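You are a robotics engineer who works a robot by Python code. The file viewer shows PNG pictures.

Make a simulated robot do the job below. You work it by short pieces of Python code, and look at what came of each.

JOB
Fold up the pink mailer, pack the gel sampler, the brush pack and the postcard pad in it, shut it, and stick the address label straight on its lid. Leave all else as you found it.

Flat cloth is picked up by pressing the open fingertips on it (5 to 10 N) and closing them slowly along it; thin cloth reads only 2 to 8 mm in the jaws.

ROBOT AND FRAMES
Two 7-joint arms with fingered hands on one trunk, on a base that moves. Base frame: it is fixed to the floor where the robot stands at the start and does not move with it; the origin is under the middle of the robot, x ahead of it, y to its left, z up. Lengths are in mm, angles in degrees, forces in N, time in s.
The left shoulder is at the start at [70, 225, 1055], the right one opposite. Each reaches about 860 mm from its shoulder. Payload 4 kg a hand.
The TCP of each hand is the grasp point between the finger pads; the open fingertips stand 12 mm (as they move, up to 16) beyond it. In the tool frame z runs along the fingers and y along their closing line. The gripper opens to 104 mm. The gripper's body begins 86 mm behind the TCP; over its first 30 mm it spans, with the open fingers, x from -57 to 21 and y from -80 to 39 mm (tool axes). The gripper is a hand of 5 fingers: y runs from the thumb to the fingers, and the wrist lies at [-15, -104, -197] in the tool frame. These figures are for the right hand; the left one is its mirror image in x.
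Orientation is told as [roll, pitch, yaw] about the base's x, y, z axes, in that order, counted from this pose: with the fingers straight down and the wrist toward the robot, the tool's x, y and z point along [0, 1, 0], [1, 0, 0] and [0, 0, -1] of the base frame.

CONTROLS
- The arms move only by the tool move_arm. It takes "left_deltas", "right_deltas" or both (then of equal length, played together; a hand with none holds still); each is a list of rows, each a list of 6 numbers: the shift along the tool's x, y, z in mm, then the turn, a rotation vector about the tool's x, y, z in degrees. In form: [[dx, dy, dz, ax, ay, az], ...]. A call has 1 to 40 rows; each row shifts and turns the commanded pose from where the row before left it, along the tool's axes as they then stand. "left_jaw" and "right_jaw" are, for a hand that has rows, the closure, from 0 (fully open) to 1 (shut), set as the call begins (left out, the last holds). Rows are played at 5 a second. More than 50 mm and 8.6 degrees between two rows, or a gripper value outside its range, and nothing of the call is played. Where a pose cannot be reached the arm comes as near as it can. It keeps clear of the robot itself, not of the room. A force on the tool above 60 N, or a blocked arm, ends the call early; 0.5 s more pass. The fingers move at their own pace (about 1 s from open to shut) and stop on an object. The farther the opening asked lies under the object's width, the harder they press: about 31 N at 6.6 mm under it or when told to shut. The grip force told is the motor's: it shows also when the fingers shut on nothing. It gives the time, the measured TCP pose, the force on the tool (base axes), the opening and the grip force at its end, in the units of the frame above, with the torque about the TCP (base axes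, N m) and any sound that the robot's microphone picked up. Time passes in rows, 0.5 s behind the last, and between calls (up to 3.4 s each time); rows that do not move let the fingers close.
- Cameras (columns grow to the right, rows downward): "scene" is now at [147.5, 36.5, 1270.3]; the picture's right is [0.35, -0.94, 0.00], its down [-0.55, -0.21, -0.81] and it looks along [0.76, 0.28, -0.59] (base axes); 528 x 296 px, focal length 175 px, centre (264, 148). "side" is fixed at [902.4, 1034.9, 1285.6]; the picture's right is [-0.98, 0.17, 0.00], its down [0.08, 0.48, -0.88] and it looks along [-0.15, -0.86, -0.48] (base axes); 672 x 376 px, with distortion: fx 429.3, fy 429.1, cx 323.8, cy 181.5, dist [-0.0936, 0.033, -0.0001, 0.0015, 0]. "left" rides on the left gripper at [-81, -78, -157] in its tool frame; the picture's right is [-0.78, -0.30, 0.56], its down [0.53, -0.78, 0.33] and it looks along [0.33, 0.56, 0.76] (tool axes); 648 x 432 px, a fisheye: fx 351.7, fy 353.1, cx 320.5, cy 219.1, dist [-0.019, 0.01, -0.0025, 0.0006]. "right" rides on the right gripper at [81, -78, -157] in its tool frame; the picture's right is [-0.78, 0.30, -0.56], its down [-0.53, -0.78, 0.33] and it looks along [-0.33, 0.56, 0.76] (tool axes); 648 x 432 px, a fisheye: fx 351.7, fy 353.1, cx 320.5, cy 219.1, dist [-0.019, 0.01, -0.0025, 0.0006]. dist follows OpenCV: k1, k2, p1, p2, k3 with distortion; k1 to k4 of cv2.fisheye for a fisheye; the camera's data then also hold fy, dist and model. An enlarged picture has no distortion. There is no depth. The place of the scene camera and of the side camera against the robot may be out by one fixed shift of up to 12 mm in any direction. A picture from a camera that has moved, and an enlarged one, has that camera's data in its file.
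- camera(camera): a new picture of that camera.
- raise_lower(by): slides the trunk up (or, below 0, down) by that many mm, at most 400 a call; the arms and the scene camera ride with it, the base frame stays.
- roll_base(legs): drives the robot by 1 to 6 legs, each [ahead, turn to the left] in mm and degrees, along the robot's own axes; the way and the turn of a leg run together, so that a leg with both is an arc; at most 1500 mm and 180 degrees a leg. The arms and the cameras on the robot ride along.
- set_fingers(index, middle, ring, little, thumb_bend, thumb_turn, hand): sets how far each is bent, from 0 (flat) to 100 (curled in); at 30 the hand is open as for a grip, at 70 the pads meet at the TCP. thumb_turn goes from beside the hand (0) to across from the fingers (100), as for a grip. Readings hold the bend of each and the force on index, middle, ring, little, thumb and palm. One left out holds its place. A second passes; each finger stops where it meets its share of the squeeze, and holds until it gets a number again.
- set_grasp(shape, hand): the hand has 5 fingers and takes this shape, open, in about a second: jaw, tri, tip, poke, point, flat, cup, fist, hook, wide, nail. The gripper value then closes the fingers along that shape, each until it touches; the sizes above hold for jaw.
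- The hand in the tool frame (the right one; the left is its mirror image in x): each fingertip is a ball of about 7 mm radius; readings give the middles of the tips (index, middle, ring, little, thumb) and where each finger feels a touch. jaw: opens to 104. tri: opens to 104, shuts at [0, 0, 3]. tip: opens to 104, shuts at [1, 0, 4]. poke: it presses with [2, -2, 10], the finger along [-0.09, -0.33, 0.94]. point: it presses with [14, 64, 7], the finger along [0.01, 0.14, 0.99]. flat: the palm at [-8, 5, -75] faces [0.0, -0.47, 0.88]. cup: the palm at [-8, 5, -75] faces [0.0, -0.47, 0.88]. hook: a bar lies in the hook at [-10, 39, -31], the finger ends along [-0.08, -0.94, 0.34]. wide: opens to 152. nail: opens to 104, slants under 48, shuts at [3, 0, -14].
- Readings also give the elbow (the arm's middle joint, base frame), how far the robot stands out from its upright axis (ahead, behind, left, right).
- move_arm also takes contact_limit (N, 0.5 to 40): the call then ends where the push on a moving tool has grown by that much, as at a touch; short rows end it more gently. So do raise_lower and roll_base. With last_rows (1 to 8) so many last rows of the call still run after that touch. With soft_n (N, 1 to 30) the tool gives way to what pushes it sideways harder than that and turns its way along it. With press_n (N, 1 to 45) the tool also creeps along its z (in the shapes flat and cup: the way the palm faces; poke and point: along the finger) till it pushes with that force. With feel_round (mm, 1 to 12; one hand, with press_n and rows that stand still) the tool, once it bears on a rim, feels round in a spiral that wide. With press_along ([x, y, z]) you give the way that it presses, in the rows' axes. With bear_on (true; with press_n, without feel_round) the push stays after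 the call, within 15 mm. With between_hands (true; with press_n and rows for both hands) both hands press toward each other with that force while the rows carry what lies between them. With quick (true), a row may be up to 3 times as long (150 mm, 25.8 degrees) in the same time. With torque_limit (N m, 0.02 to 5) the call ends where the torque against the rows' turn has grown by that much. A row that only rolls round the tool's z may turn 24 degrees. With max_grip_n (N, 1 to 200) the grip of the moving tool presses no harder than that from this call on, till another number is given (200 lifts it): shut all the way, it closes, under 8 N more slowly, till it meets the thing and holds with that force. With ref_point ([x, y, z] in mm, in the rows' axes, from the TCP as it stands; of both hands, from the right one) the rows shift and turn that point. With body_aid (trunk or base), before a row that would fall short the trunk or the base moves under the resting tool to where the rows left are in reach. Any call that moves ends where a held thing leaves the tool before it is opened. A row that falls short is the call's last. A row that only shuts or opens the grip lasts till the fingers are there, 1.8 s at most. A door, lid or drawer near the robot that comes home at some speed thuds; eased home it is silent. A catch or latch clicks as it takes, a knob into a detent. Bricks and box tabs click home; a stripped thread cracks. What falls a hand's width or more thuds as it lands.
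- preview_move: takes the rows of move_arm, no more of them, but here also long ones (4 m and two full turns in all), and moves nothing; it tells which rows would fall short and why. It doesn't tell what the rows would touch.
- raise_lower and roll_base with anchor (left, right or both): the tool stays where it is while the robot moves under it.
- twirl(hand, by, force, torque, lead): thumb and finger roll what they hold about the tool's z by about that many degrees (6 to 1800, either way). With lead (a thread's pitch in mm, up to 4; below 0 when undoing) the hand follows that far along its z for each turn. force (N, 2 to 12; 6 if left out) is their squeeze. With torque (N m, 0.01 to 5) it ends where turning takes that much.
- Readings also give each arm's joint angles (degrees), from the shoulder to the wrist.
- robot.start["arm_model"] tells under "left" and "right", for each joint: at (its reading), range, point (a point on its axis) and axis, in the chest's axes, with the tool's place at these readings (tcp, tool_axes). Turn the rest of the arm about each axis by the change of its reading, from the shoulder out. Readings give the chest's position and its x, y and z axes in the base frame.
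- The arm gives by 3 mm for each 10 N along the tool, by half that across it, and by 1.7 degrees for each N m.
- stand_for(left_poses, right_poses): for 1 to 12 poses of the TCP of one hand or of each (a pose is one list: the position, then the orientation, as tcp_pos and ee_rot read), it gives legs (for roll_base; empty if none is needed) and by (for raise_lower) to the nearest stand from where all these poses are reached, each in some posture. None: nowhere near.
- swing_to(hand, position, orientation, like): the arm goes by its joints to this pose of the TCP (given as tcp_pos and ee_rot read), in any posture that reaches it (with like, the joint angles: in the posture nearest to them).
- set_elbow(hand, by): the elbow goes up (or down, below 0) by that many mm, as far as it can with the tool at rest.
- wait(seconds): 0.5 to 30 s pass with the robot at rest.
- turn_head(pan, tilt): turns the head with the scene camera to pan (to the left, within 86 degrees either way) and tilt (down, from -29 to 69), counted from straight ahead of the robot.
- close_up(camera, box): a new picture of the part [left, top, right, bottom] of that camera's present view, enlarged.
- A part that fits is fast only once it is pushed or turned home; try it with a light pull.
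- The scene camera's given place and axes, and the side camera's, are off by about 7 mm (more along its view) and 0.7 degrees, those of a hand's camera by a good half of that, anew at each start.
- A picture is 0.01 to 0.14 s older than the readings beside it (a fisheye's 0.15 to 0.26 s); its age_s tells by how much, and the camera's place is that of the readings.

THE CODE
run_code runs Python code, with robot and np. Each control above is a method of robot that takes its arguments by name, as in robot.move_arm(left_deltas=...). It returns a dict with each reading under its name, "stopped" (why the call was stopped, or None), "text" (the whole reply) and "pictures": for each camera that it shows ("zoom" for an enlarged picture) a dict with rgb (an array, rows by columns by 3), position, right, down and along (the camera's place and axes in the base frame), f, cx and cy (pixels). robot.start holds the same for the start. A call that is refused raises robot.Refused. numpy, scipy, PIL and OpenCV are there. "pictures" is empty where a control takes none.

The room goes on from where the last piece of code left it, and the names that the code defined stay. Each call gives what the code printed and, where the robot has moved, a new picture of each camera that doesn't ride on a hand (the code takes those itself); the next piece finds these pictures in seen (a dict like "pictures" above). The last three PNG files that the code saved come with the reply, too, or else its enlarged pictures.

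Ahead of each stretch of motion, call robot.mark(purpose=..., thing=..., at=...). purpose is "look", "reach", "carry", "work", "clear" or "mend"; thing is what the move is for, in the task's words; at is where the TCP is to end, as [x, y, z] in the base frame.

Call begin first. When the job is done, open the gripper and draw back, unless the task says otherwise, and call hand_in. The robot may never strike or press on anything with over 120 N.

Request:
begin()

```text
The code runs in /workdir/runs/start0.
time: 0.0
left_tcp_pos: [414.3, 450.2, 1034.3]
left_ee_rot: [0.0, 0.0, 0.0]
left_contact_force: [-0.1, 0.2, 0.8]
left_wrist_torque: [-0.02, 0.02, 0.0]
left_width: 103.5
left_grasp_force: 0.1
left_shape: jaw
left_bend: [30.0, 30.0, 30.0, 30.0, 30.0, 97.0]
left_finger forces: [0.1, 0.0, 0.1, 0.1, 0.0, 0.0]
left_fingertips: [[-6.0, 58.0, 3.2], [10.7, 59.6, 3.6], [27.8, 59.5, 0.5], [43.1, 56.7, -18.6], [0.3, -58.9, 1.9]]
left_joint angles: [19.8, 80.1, 23.7, 114.2, 83.9, -99.5, 20.3]
left_elbow: [103.1, 554.5, 1015.5]
right_tcp_pos: [505.4, 58.2, 1055.5]
right_ee_rot: [-0.1, 0.1, -0.1]
right_contact_force: [-0.5, -0.2, 0.3]
right_wrist_torque: [-0.01, -0.02, -0.05]
right_width: 103.7
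right_grasp_force: 0.1
right_shape: jaw
right_bend: [30.0, 30.0, 30.0, 30.0, 30.0, 97.0]
right_finger forces: [0.0, 0.0, 0.0, 0.0, 0.0, 0.0]
right_fingertips: [[5.4, 59.1, 2.6], [-10.9, 59.5, 4.6], [-28.2, 58.2, -0.7], [-42.9, 56.9, -18.9], [0.2, -59.4, 2.3]]
right_joint angles: [111.4, 8.9, -78.8, 92.9, -105.1, 99.2, -98.8]
right_elbow: [374.6, -256.5, 1178.6]
trunk travel left (down, up): [-550.0, 390.0]
robot x, y, heading: [4.5, -2.4, -0.2]
stands out: [582.0, 270.0, 620.0, 317.0]
chest position: [-0.4, 0.3, 1055.5]
chest axes: [[1.0, 0.0, -0.0002], [0.0, 1.0, -0.0002], [0.0002, 0.0002, 1.0]]
head pan, tilt: [20.4, 36.0]
at 0 s; pictures: scene, side
```

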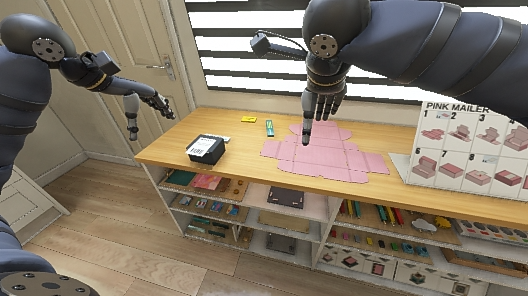

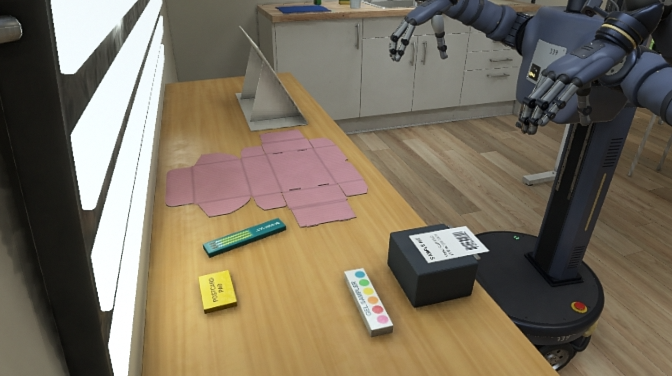

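```python
import numpy as np
from PIL import Image
print(robot.start.keys())
for k,v in robot.start['pictures'].items():
    print(k,{a:b for a,b in v.items() if a!='rgb'})
print(robot.start['arm_model'])
def save(p,name,scale=1):
    im=Image.fromarray(p['rgb'])
    if scale!=1: im=im.resize((int(im.width*scale),int(im.height*scale)),Image.LANCZOS)
    im.save(name)
r=robot.close_up(camera='scene',box=[400,90,528,205]); z=r['pictures']['zoom']; print(z['rgb'].shape); save(z,'a.png')
r=robot.close_up(camera='scene',box=[250,105,410,195]); z=r['pictures']['zoom']; save(z,'b.png')
r=robot.close_up(camera='side',box=[150,110,390,245]); z=r['pictures']['zoom']; save(z,'c.png')
print({a:b for a,b in z.items() if a!='rgb'})
```

```text
dict_keys(['stopped', 'text', 'time', 'left_tcp_pos', 'left_ee_rot', 'left_contact_force', 'left_wrist_torque', 'left_width', 'left_grasp_force', 'left_shape', 'left_bend', 'left_finger forces', 'left_fingertips', 'left_joint angles', 'left_elbow', 'right_tcp_pos', 'right_ee_rot', 'right_contact_force', 'right_wrist_torque', 'right_width', 'right_grasp_force', 'right_shape', 'right_bend', 'right_finger forces', 'right_fingertips', 'right_joint angles', 'right_elbow', 'trunk travel left (down, up)', 'robot x, y, heading', 'stands out', 'chest position', 'chest axes', 'head pan, tilt', 'pictures', 'arm_model'])
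scene {'position': array([ 147.5,   36.5, 1270.3]), 'right': array([ 3.492e-01, -9.371e-01,  1.000e-04]), 'down': array([-0.5509, -0.2054, -0.8089]), 'along': array([ 0.758 ,  0.2823, -0.588 ]), 'f': 174.8, 'cx': 264.0, 'cy': 148.0, 'age_s': 0.134}
right {'position': array([ 427.3,  141.3, 1213.8]), 'right': array([ 0.2946, -0.7761,  0.5576]), 'down': array([-0.778 , -0.5336, -0.3317]), 'along': array([ 0.555 , -0.3361, -0.761 ]), 'f': 351.7, 'cx': 320.5, 'cy': 219.1, 'fy': 353.1, 'dist': array([-0.019 ,  0.01  , -0.0025,  0.0006]), 'model': 'fisheye', 'age_s': 0.244}
left {'position': array([ 337.8,  369.1, 1193.1]), 'right': array([-0.2965, -0.7768, -0.5556]), 'down': array([-0.7775,  0.5342, -0.3319]), 'along': array([ 0.5546,  0.3336, -0.7623]), 'f': 351.7, 'cx': 320.5, 'cy': 219.1, 'fy': 353.1, 'dist': array([-0.019 ,  0.01  , -0.0025,  0.0006]), 'model': 'fisheye', 'age_s': 0.253}
side {'position': array([ 902.4, 1034.9, 1285.6]), 'right': array([-0.985 ,  0.1724,  0.    ]), 'down': array([ 0.0831,  0.4752, -0.876 ]), 'along': array([-0.151 , -0.8629, -0.4824]), 'f': 429.3, 'cx': 323.8, 'cy': 181.5, 'fy': 429.1, 'dist': array([-0.0936,  0.033 , -0.0001,  0.0015,  0.    ]), 'model': 'radial', 'age_s': 0.127}
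{'left': {'at': [19.8, 80.12, 23.65, 114.23, 83.86, -99.47, 20.26], 'range': [[-66.0, 170.0], [-23.0, 147.0], [-147.0, 147.0], [2.0, 144.0], [-164.0, 164.0], [-115.0, 115.0], [-172.0, 172.0]], 'point': [[69.8, 154.8, 0.1], [69.8, 224.8, 0.1], [75.6, 322.3, -15.8], [103.6, 551.3, -39.5], [174.1, 535.9, 31.5], [309.0, 463.9, 176.6], [342.1, 463.9, 132.7]], 'axis': [[0.0, -1.0, -0.0002], [0.9408, -0.0001, 0.3389], [-0.0582, -0.9852, 0.1613], [0.6832, -0.1571, -0.7131], [-0.6399, 0.3417, -0.6883], [-0.2766, -0.9381, -0.2085], [-0.6019, 0.0, 0.7985]], 'slides': [False, False, False, False, False, False, False], 'tcp': [413.5, 448.9, -20.6], 'tool_axes': [[0.0001, 1.0, 0.0001], [1.0, -0.0001, 0.0002], [0.0002, 0.0001, -1.0]]}, 'right': {'at': [111.39, 8.93, -78.8, 92.89, -105.14, 99.18, -98.77], 'range': [[-66.0, 170.0], [-23.0, 147.0], [-147.0, 147.0], [2.0, 144.0], [-164.0, 164.0], [-115.0, 115.0], [-172.0, 172.0]], 'point': [[69.8, -155.2, 0.0], [69.8, -225.2, 0.0], [160.9, -240.6, 35.7], [374.8, -257.1, 123.7], [395.7, -162.5, 152.8], [400.8, 43.2, 198.7], [433.9, 43.2, 154.8]], 'axis': [[0.0, -1.0, -0.0002], [0.3648, 0.0002, -0.9311], [0.9198, -0.1554, 0.3603], [-0.3859, -0.1921, 0.9023], [0.0245, 0.9756, 0.2182], [-0.7894, 0.1528, -0.5946], [0.6016, -0.0001, -0.7988]], 'slides': [False, False, False, False, False, False, False], 'tcp': [505.3, 58.2, 1.5], 'tool_axes': [[0.0003, 1.0, 0.0002], [1.0, -0.0003, -0.0002], [-0.0002, 0.0002, -1.0]]}}
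(296, 528, 3)
{'position': array([ 902.4, 1034.9, 1285.6]), 'right': array([-0.985 ,  0.1724,  0.    ]), 'down': array([ 0.0831,  0.4752, -0.876 ]), 'along': array([-0.151 , -0.8629, -0.4824]), 'f': 1178.6, 'cx': 487.9, 'cy': 199.9, 'age_s': 0.127}
at 0 s; pictures: a.png, b.png, c.png
```

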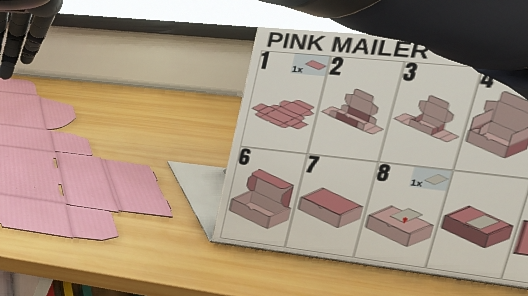

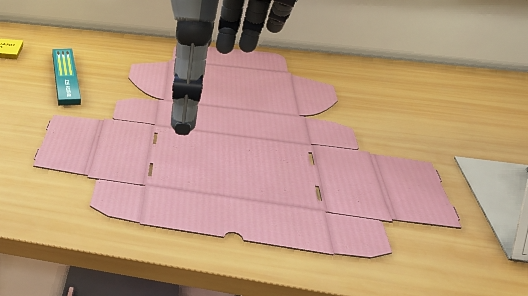

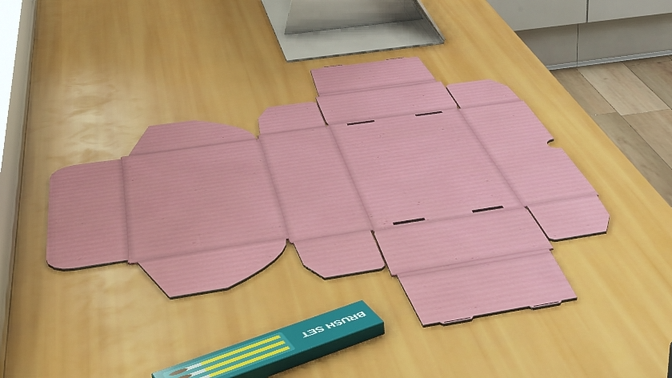

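```python
r=robot.camera(camera='right'); PR0=r['pictures']['right']; save(PR0,'a.png',2)
r=robot.camera(camera='left'); PL0=r['pictures']['left']; save(PL0,'b.png',2)
r=robot.camera(camera='side'); PS0=r['pictures']['side']; save(PS0,'c.png',2)
```

```text
at 0 s; pictures: a.png, b.png, c.png
```

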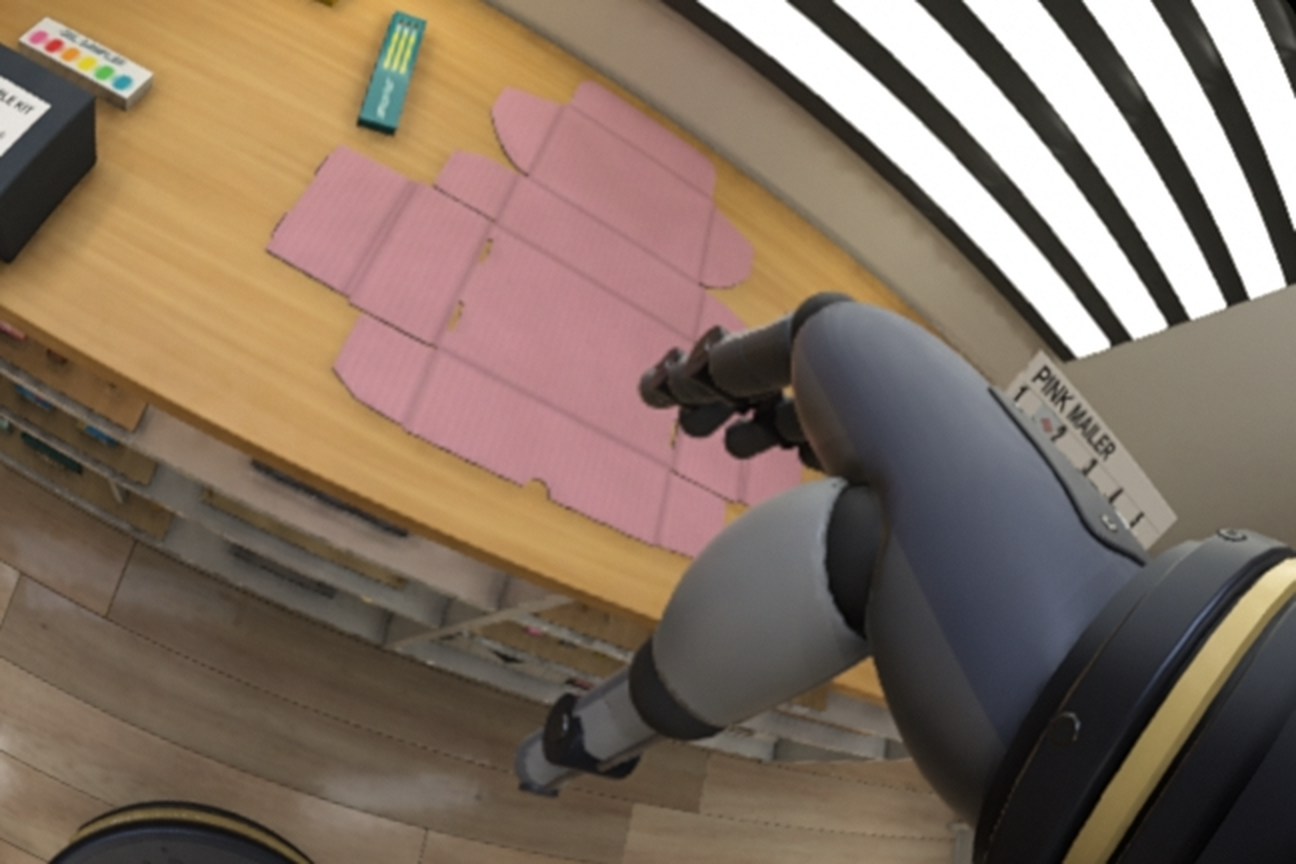

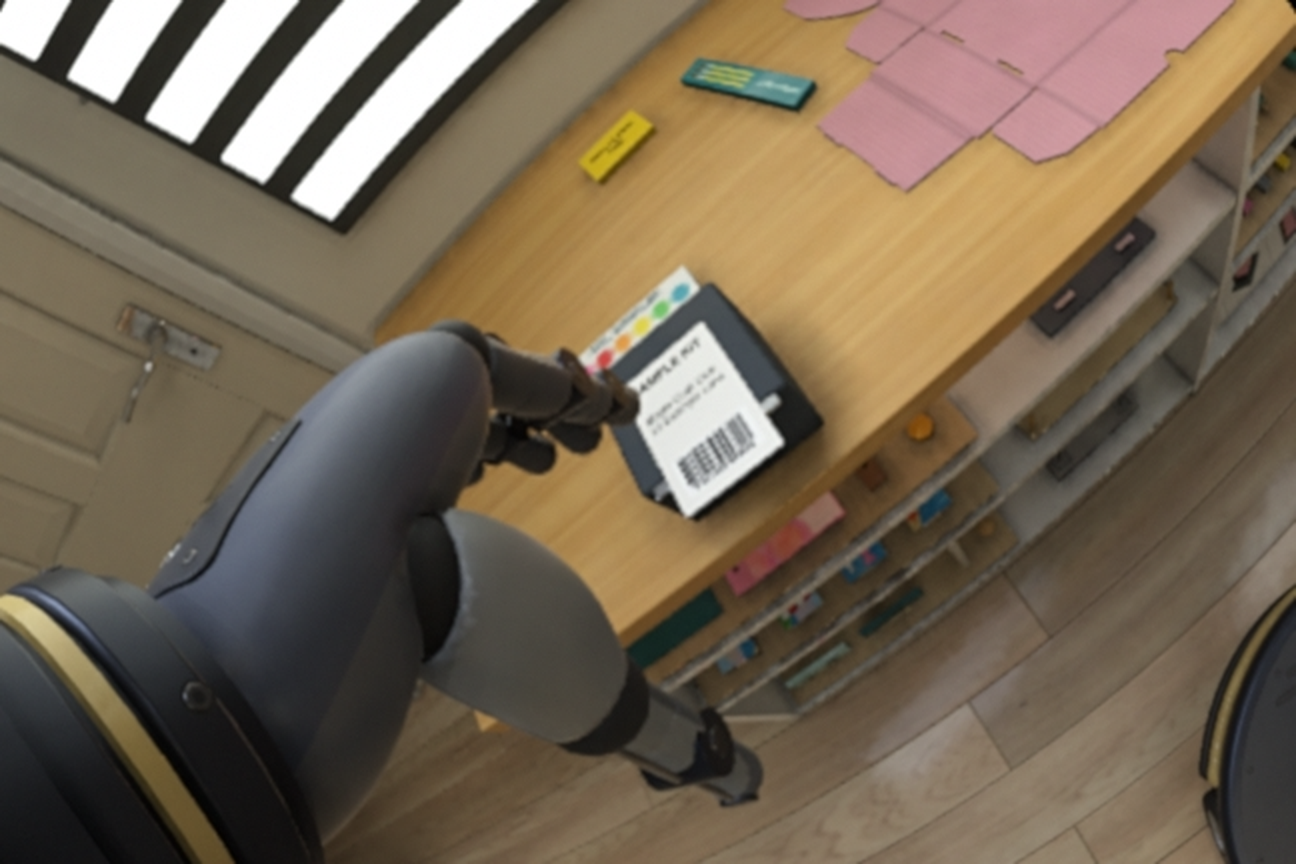

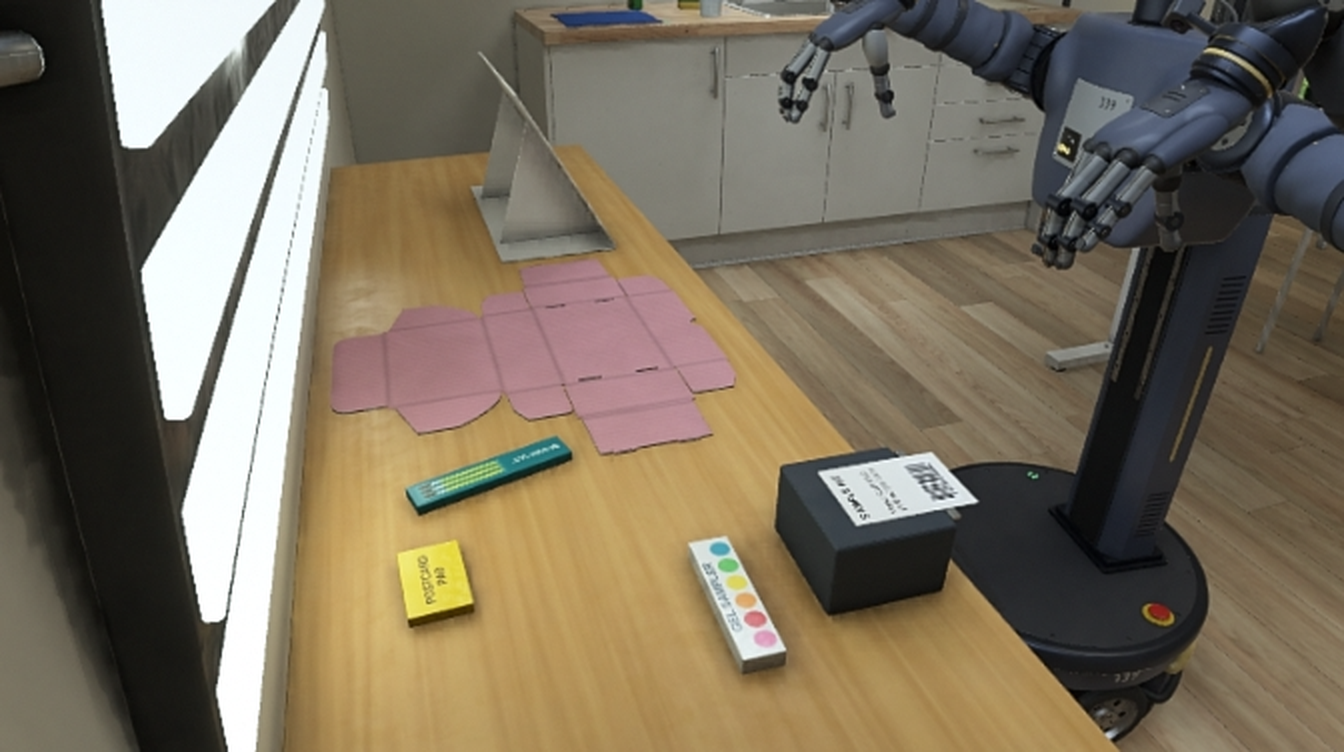

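```python
r=robot.close_up(camera='scene',box=[412,100,480,150]); z=r['pictures']['zoom']; save(z,'a.png',2)
r=robot.close_up(camera='scene',box=[460,105,528,155]); z=r['pictures']['zoom']; save(z,'b.png',2)
r=robot.close_up(camera='scene',box=[405,145,528,205]); z=r['pictures']['zoom']; save(z,'c.png',2)
```

```text
at 0 s; pictures: a.png, b.png, c.png
```

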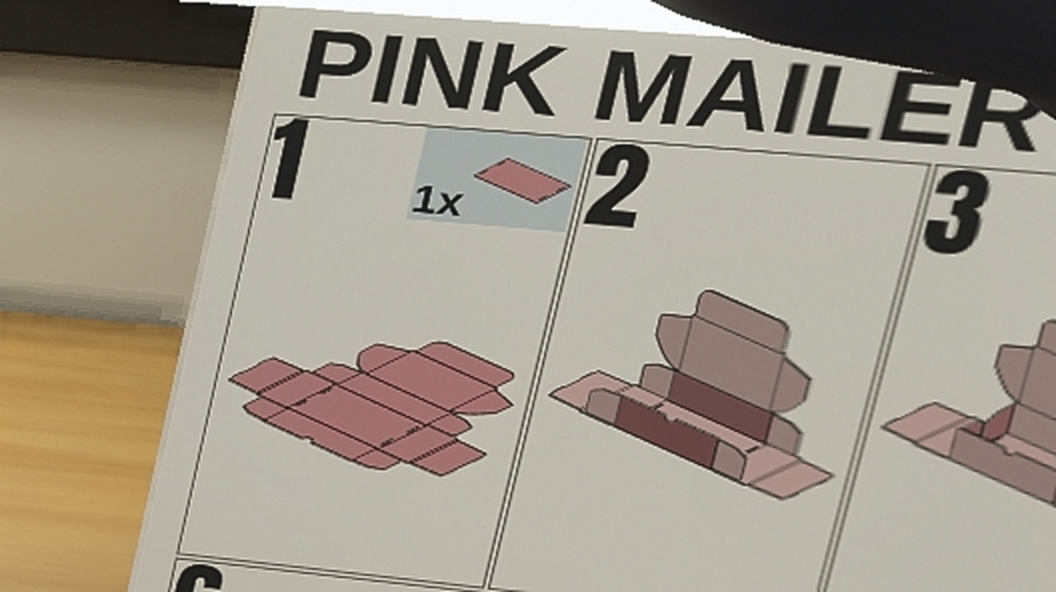

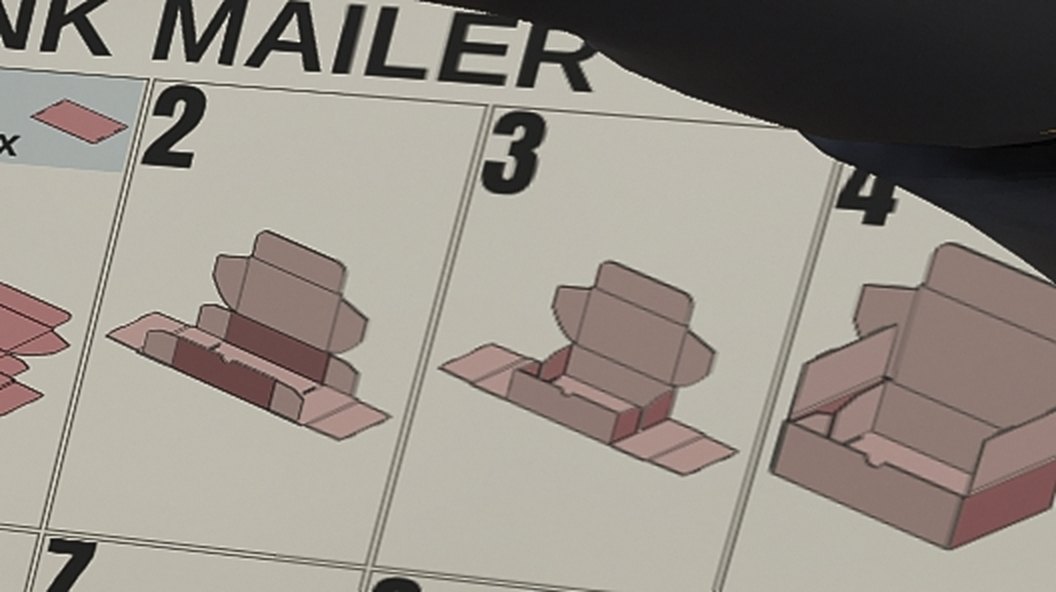

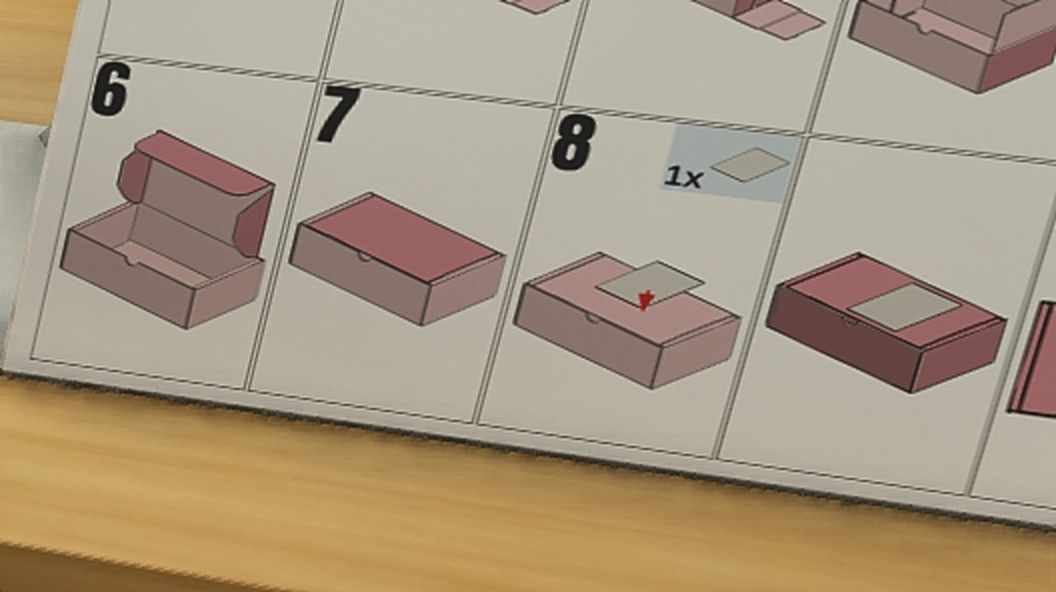

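```python
import cv2
from scipy.spatial.transform import Rotation as Rot
from scipy.optimize import least_squares
def ray(p,u,v):
    m=p.get('model')
    K=np.array([[p['f'],0,p['cx']],[0,p.get('fy',p['f']),p['cy']],[0,0,1.]])
    pt=np.array([[[u,v]]],float)
    if m=='fisheye': x,y=cv2.fisheye.undistortPoints(pt,K,np.array(p['dist'],float))[0,0]
    elif m=='radial': x,y=cv2.undistortPoints(pt,K,np.array(p['dist'],float))[0,0]
    else: x,y=(u-p['cx'])/p['f'],(v-p['cy'])/p.get('fy',p['f'])
    d=x*np.array(p['right'])+y*np.array(p['down'])+np.array(p['along'])
    return np.array(p['position'],float),d/np.linalg.norm(d)
def proj(p,X):
    X=np.atleast_2d(np.array(X,float))-np.array(p['position'])
    C=np.stack([X@p['right'],X@p['down'],X@p['along']],1)
    x=C[:,0]/C[:,2]; y=C[:,1]/C[:,2]
    m=p.get('model')
    if m=='fisheye':
        rr=np.hypot(C[:,0],C[:,1]); th=np.arctan2(rr,C[:,2]); k=p['dist']
        td=th*(1+k[0]*th**2+k[1]*th**4+k[2]*th**6+k[3]*th**8)
        x=C[:,0]/np.maximum(rr,1e-9)*td; y=C[:,1]/np.maximum(rr,1e-9)*td
    elif m=='radial':
        k1,k2,p1,p2,k3=p['dist']; r2=x*x+y*y; s=1+k1*r2+k2*r2*r2+k3*r2**3
        x,y=x*s+2*p1*x*y+p2*(r2+2*x*x), y*s+p1*(r2+2*y*y)+2*p2*x*y
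    return np.stack([x*p['f']+p['cx'],y*p.get('fy',p['f'])+p['cy']],1)
def onz(p,u,v,z):
    o,d=ray(p,u,v); return o+d*(z-o[2])/d[2]
def tri(*obs):
    A=np.zeros((3,3));b=np.zeros(3);R=[]
    for p,u,v in obs:
        o,d=ray(p,u,v);M=np.eye(3)-np.outer(d,d);A+=M;b+=M@o;R.append((o,M))
    X=np.linalg.solve(A,b)
    return X,[round(float(np.linalg.norm(M@(X-o))),1) for o,M in R]
np.set_printoptions(precision=1,suppress=True)
def zoom(cam,box,name=None,scale=2):
    z=robot.close_up(camera=cam,box=[int(b) for b in box])['pictures']['zoom']
    if name: save(z,name,scale)
    return z
ZR=zoom('right',[120,30,420,290],'a.png')
ZL=zoom('left',[380,0,648,130],'b.png')
ZS=zoom('side',[155,115,385,240],'c.png')
for z in (ZR,ZL,ZS): print(z['rgb'].shape,{a:b for a,b in z.items() if a!='rgb'})
```

```text
(648, 648, 3) {'position': array([ 427.3,  141.3, 1213.8]), 'right': array([ 0.3, -0.8,  0.6]), 'down': array([-0.8, -0.5, -0.3]), 'along': array([ 0.6, -0.3, -0.8]), 'f': 611.8, 'cx': 448.6, 'cy': 464.0, 'age_s': 0.244}
(648, 648, 3) {'position': array([ 337.8,  369.1, 1193.1]), 'right': array([-0.3, -0.8, -0.6]), 'down': array([-0.8,  0.5, -0.3]), 'along': array([ 0.6,  0.3, -0.8]), 'f': 329.0, 'cx': -57.6, 'cy': 705.3, 'age_s': 0.253}
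(378, 672, 3) {'position': array([ 902.4, 1034.9, 1285.6]), 'right': array([-1. ,  0.2,  0. ]), 'down': array([ 0.1,  0.5, -0.9]), 'along': array([-0.2, -0.9, -0.5]), 'f': 1236.1, 'cx': 495.0, 'cy': 200.5, 'age_s': 0.127}
at 0 s; pictures: a.png, b.png, c.png
```

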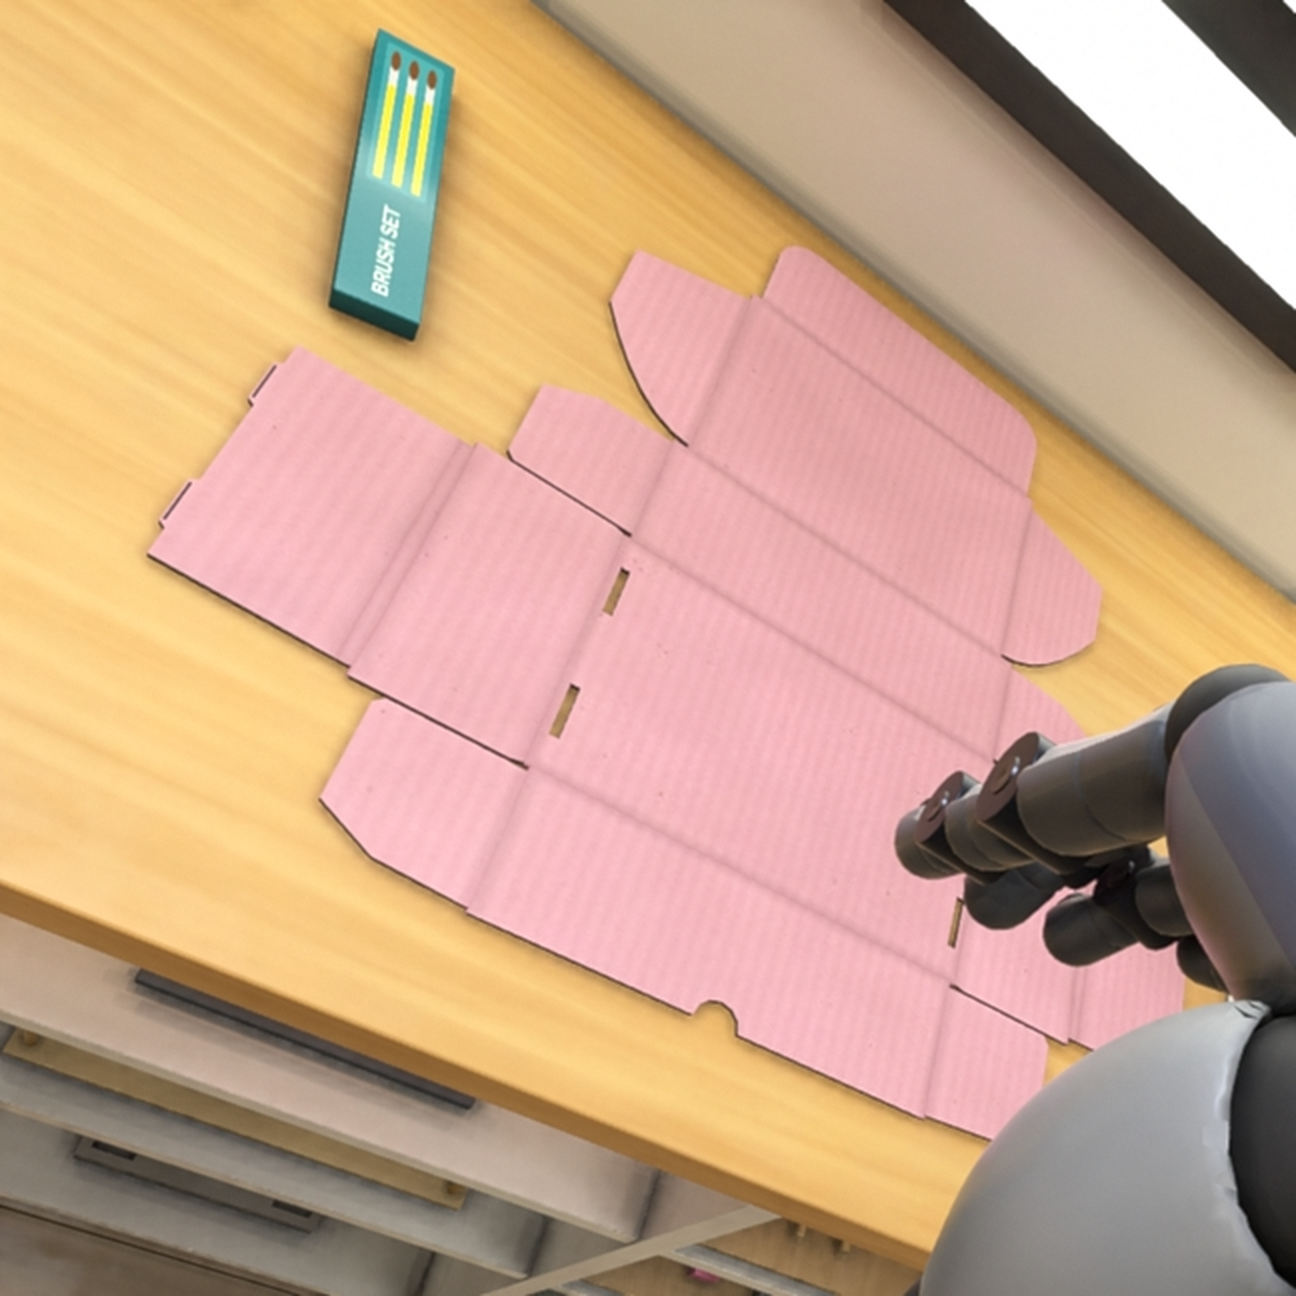

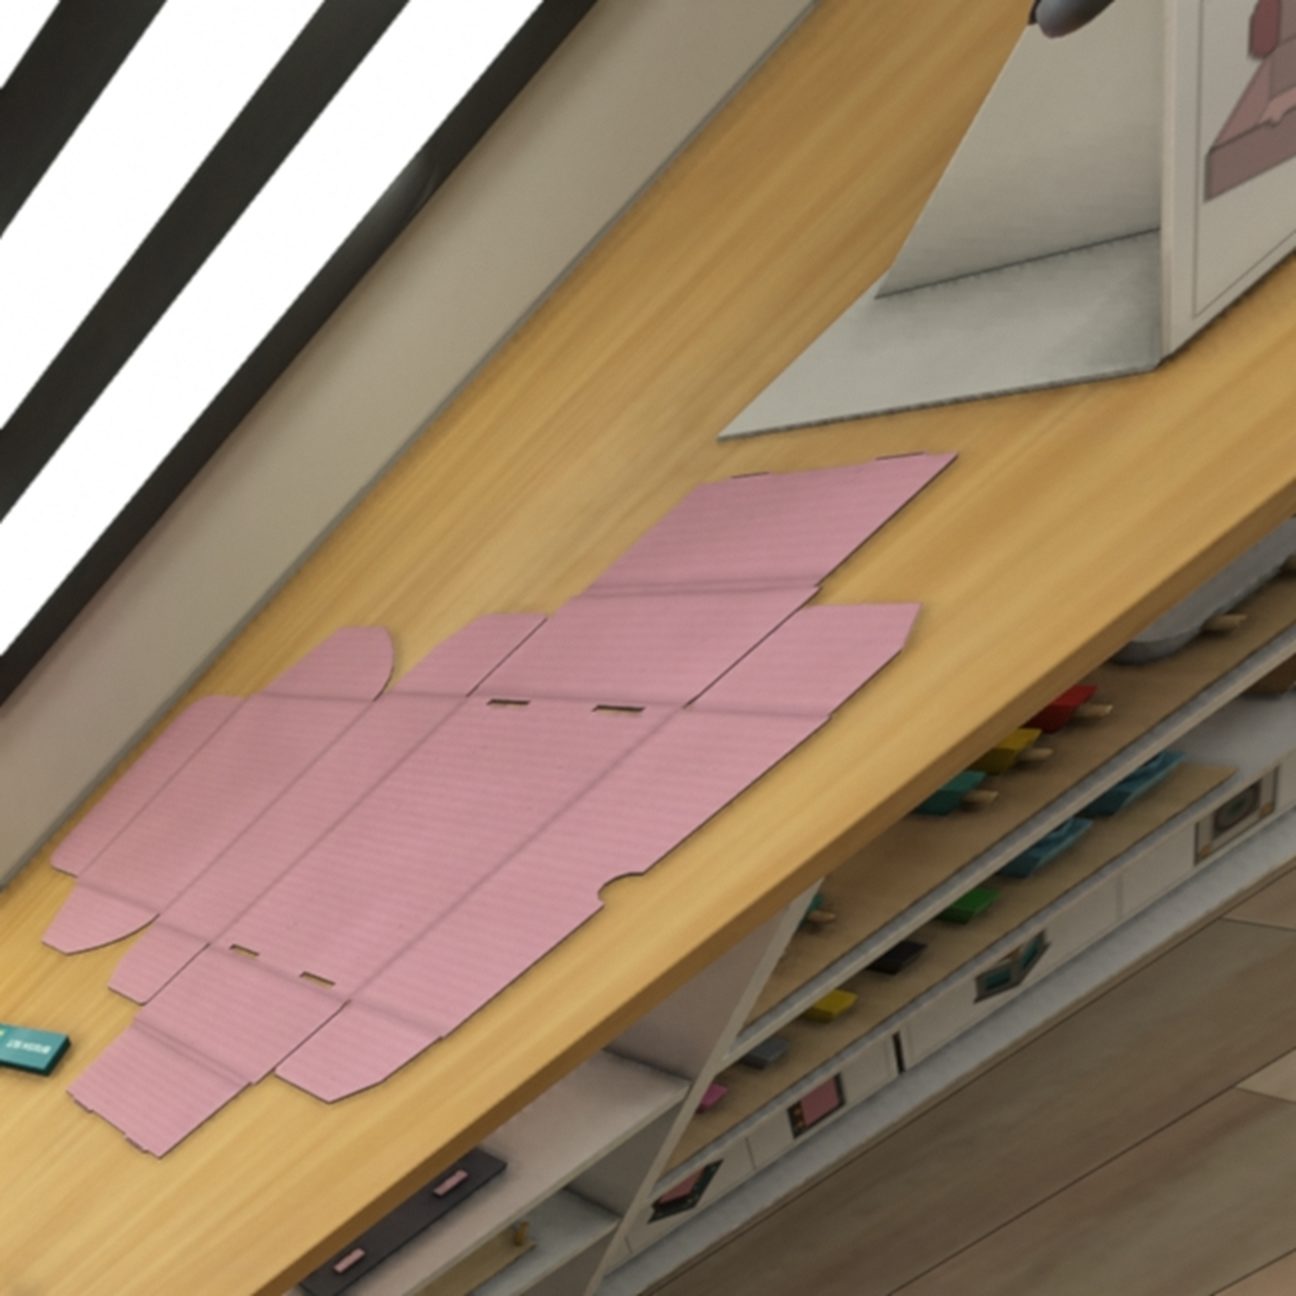

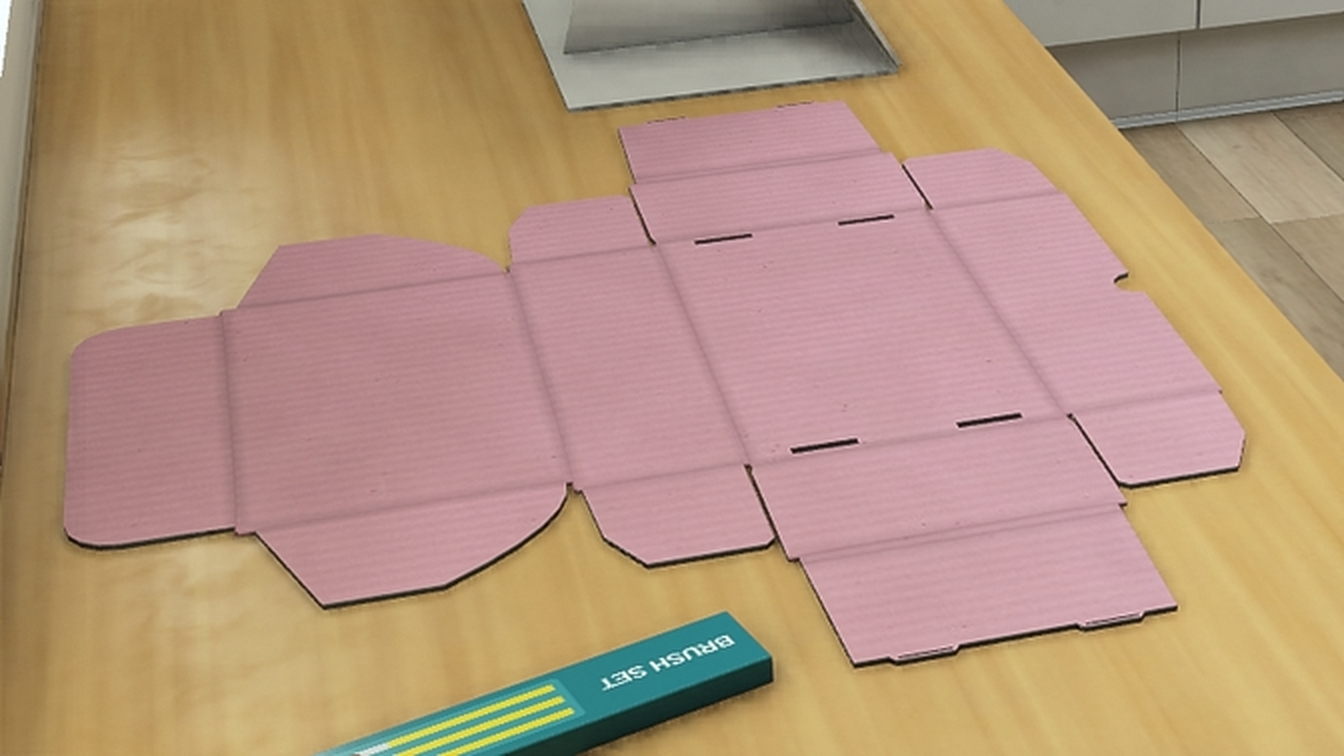

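```python
np.set_printoptions(precision=2,suppress=True)
def h(p,u,v,s=2): return (p,(u+0.5)/s-0.5,(v+0.5)/s-0.5)
pts={
'FL':[h(ZR,528,767),h(ZL,349,1001),h(ZS,1070,414)],
'BL':[h(ZR,631,534),h(ZL,209,943),h(ZS,748,464)],
'FR':[h(ZR,952,985),h(ZL,685,706),h(ZS,932,209)],
'BR':[h(ZL,469,695),h(ZS,655,243)],
'wingLF':[h(ZR,148,553),h(ZL,160,1156),h(ZS,1177,606)],
'wingLB':[h(ZR,296,347),h(ZL,68,1093),h(ZS,855,663)],
'lidBL':[h(ZR,688,444),h(ZL,158,915),h(ZS,568,483)],
'lidBR':[h(ZR,1003,656),h(ZL,375,699),h(ZS,507,271)],
'earFL':[h(ZR,320,798),h(ZL,331,1101),h(ZS,1238,467)],
'wingRF':[h(ZL,957,453),h(ZS,845,101)],
}
for k,o in pts.items():
    print(k,*tri(*o), tri(*o[:2])[0])
```

```text
FL [709.91 125.57 769.51] [2.2, 1.3, 1.9] [710.2  125.19 770.5 ]
BL [849.4  143.31 768.99] [2.5, 2.0, 1.7] [846.66 143.58 772.54]
FR [737.02 -89.56 772.64] [2.2, 0.8, 2.5] [738.57 -90.91 772.46]
BR [875.11 -73.31 770.63] [0.3, 0.3] [875.11 -73.31 770.63]
wingLF [698.59 274.56 767.35] [2.5, 2.8, 2.0] [694.86 273.65 773.75]
wingLB [822.06 291.34 765.51] [3.4, 3.7, 0.5] [817.96 291.01 769.36]
lidBL [923.19 145.69 768.04] [2.5, 1.9, 1.0] [922.25 145.68 769.36]
lidBR [946.85 -55.56 770.82] [1.9, 1.4, 1.2] [944.9  -54.64 772.98]
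earFL [649.65 179.42 768.48] [2.3, 2.4, 2.1] [647.65 179.46 773.31]
wingRF [ 762.23 -233.67  774.39] [1.1, 1.1] [ 762.23 -233.67  774.39]
at 0 s; pictures: none, as the robot has not moved
```

```python
def adj(p,c):
    q=dict(p); Rm=np.stack([p['right'],p['down'],p['along']],1).astype(float)
    u,_,vt=np.linalg.svd(Rm); Rm=u@vt
    q['position']=np.array(p['position'])+Rm@c[:3]
    Rn=Rm@Rot.from_rotvec(np.radians(c[3:6])).as_matrix()
    q['right'],q['down'],q['along']=Rn.T
    return q
cid={id(ZR):0,id(ZL):1,id(ZS):2}
names=list(pts)
def res(x):
    cs=x[:18].reshape(3,6); z0=x[18]; P=x[19:].reshape(-1,2); out=[]
    for i,k in enumerate(names):
        for p,u,v in pts[k]:
            out+=list((proj(adj(p,cs[cid[id(p)]]),[*P[i],z0])[0]-[u,v])/0.7)
    sig=np.array([[2.5]*3+[.25]*3]*2+[[7]*3+[.45]*3])
    return np.r_[out,(cs/sig).ravel()]
x0=np.r_[np.zeros(18),770,np.concatenate([tri(*pts[k])[0][:2] for k in names])]
s=least_squares(res,x0); print(s.cost,s.x[:18].reshape(3,6),s.x[18]); 
for k,p in zip(names,s.x[19:].reshape(-1,2)): print(k,p)
CAL={'right':s.x[:6],'left':s.x[6:12],'side':s.x[12:18]}
Z0=s.x[18]
def ortho(p,z,xr,yr,sc=2,grid=20,name=None,T=None):
    # picture: up = +x, left = +y ; T maps local (x,y,z)->world
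    xs=np.arange(xr[1],xr[0],-1/sc); ys=np.arange(yr[1],yr[0],-1/sc)
    X,Y=np.meshgrid(xs,ys,indexing='ij'); P=np.stack([X.ravel(),Y.ravel(),np.full(X.size,z)],1)
    if T is not None: P=T(P)
    uv=proj(p,P).reshape(*X.shape,2).astype(np.float32)
    im=cv2.remap(np.ascontiguousarray(p['rgb']),uv[...,0],uv[...,1],cv2.INTER_CUBIC)
    if grid:
        ov=im.copy()
        for g in np.arange(np.ceil(xr[0]/grid)*grid,xr[1],grid):
            r_=int(round((xr[1]-g)*sc)); cv2.line(ov,(0,r_),(im.shape[1],r_),(0,0,255),1)
        for g in np.arange(np.ceil(yr[0]/grid)*grid,yr[1],grid):
            c_=int(round((yr[1]-g)*sc)); cv2.line(ov,(c_,0),(c_,im.shape[0]),(0,0,255),1)
        im=cv2.addWeighted(im,.75,ov,.25,0)
        for g in np.arange(np.ceil(xr[0]/grid)*grid,xr[1],grid):
            cv2.putText(im,str(int(g)),(2,int(round((xr[1]-g)*sc))+4),0,.4,(0,0,0),1)
        for g in np.arange(np.ceil(yr[0]/grid)*grid,yr[1],grid):
            cv2.putText(im,str(int(g)),(int(round((yr[1]-g)*sc))-12,12),0,.35,(0,0,0),1)
    if name: Image.fromarray(im).save(name)
    return im
P=dict(zip(names,s.x[19:].reshape(-1,2)))
C=(P['FL']+P['BL']+P['FR']+P['BR'])/4
ey=(P['FL']+P['BL']-P['FR']-P['BR']); ex=(P['BL']+P['BR']-P['FL']-P['FR'])
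print(C,np.linalg.norm(ex)/2,np.linalg.norm(ey)/2,np.degrees(np.arctan2(ex[1],ex[0])),np.degrees(np.arctan2(-ey[0],ey[1])))
YAW=np.degrees(np.arctan2(-ey[0],ey[1]))
def Rz(a): return Rot.from_euler('z',a,degrees=True).as_matrix()
BC=np.array([*C,Z0])
def B2W(P): return np.array(P,float)@Rz(YAW).T+BC
def W2B(P): return (np.array(P,float)-BC)@Rz(YAW)
ortho(adj(ZR,CAL['right']),0,(-170,380),(-280,280),2.2,20,'a.png',B2W)
ortho(adj(ZS,CAL['side']),0,(-170,380),(-280,280),2.2,20,'b.png',B2W)
ortho(adj(PS0,CAL['side']),Z0,(540,1200),(-420,720),1.2,50,'c.png')
```

```text
12.017566103964493 [[ 0.78  0.93  2.48 -0.1   0.04  0.07]
 [-2.29  0.57 -0.34  0.14 -0.29  0.3 ]
 [ 7.05 -3.62 -0.26 -0.35 -0.77 -0.12]] 763.2675232322152
FL [715.68 122.99]
BL [856.06 141.14]
FR [744.85 -97.25]
BR [884.92 -79.29]
wingLF [703.05 274.38]
wingLB [827.23 291.29]
lidBL [930.15 143.63]
lidBR [956.6  -61.61]
earFL [654.49 178.05]
wingRF [ 772.57 -246.82]
[800.38  21.9 ] 141.37944317166193 222.23895228672765 7.338371739554118 7.502128217805249
at 0 s; pictures: a.png, b.png, c.png
```

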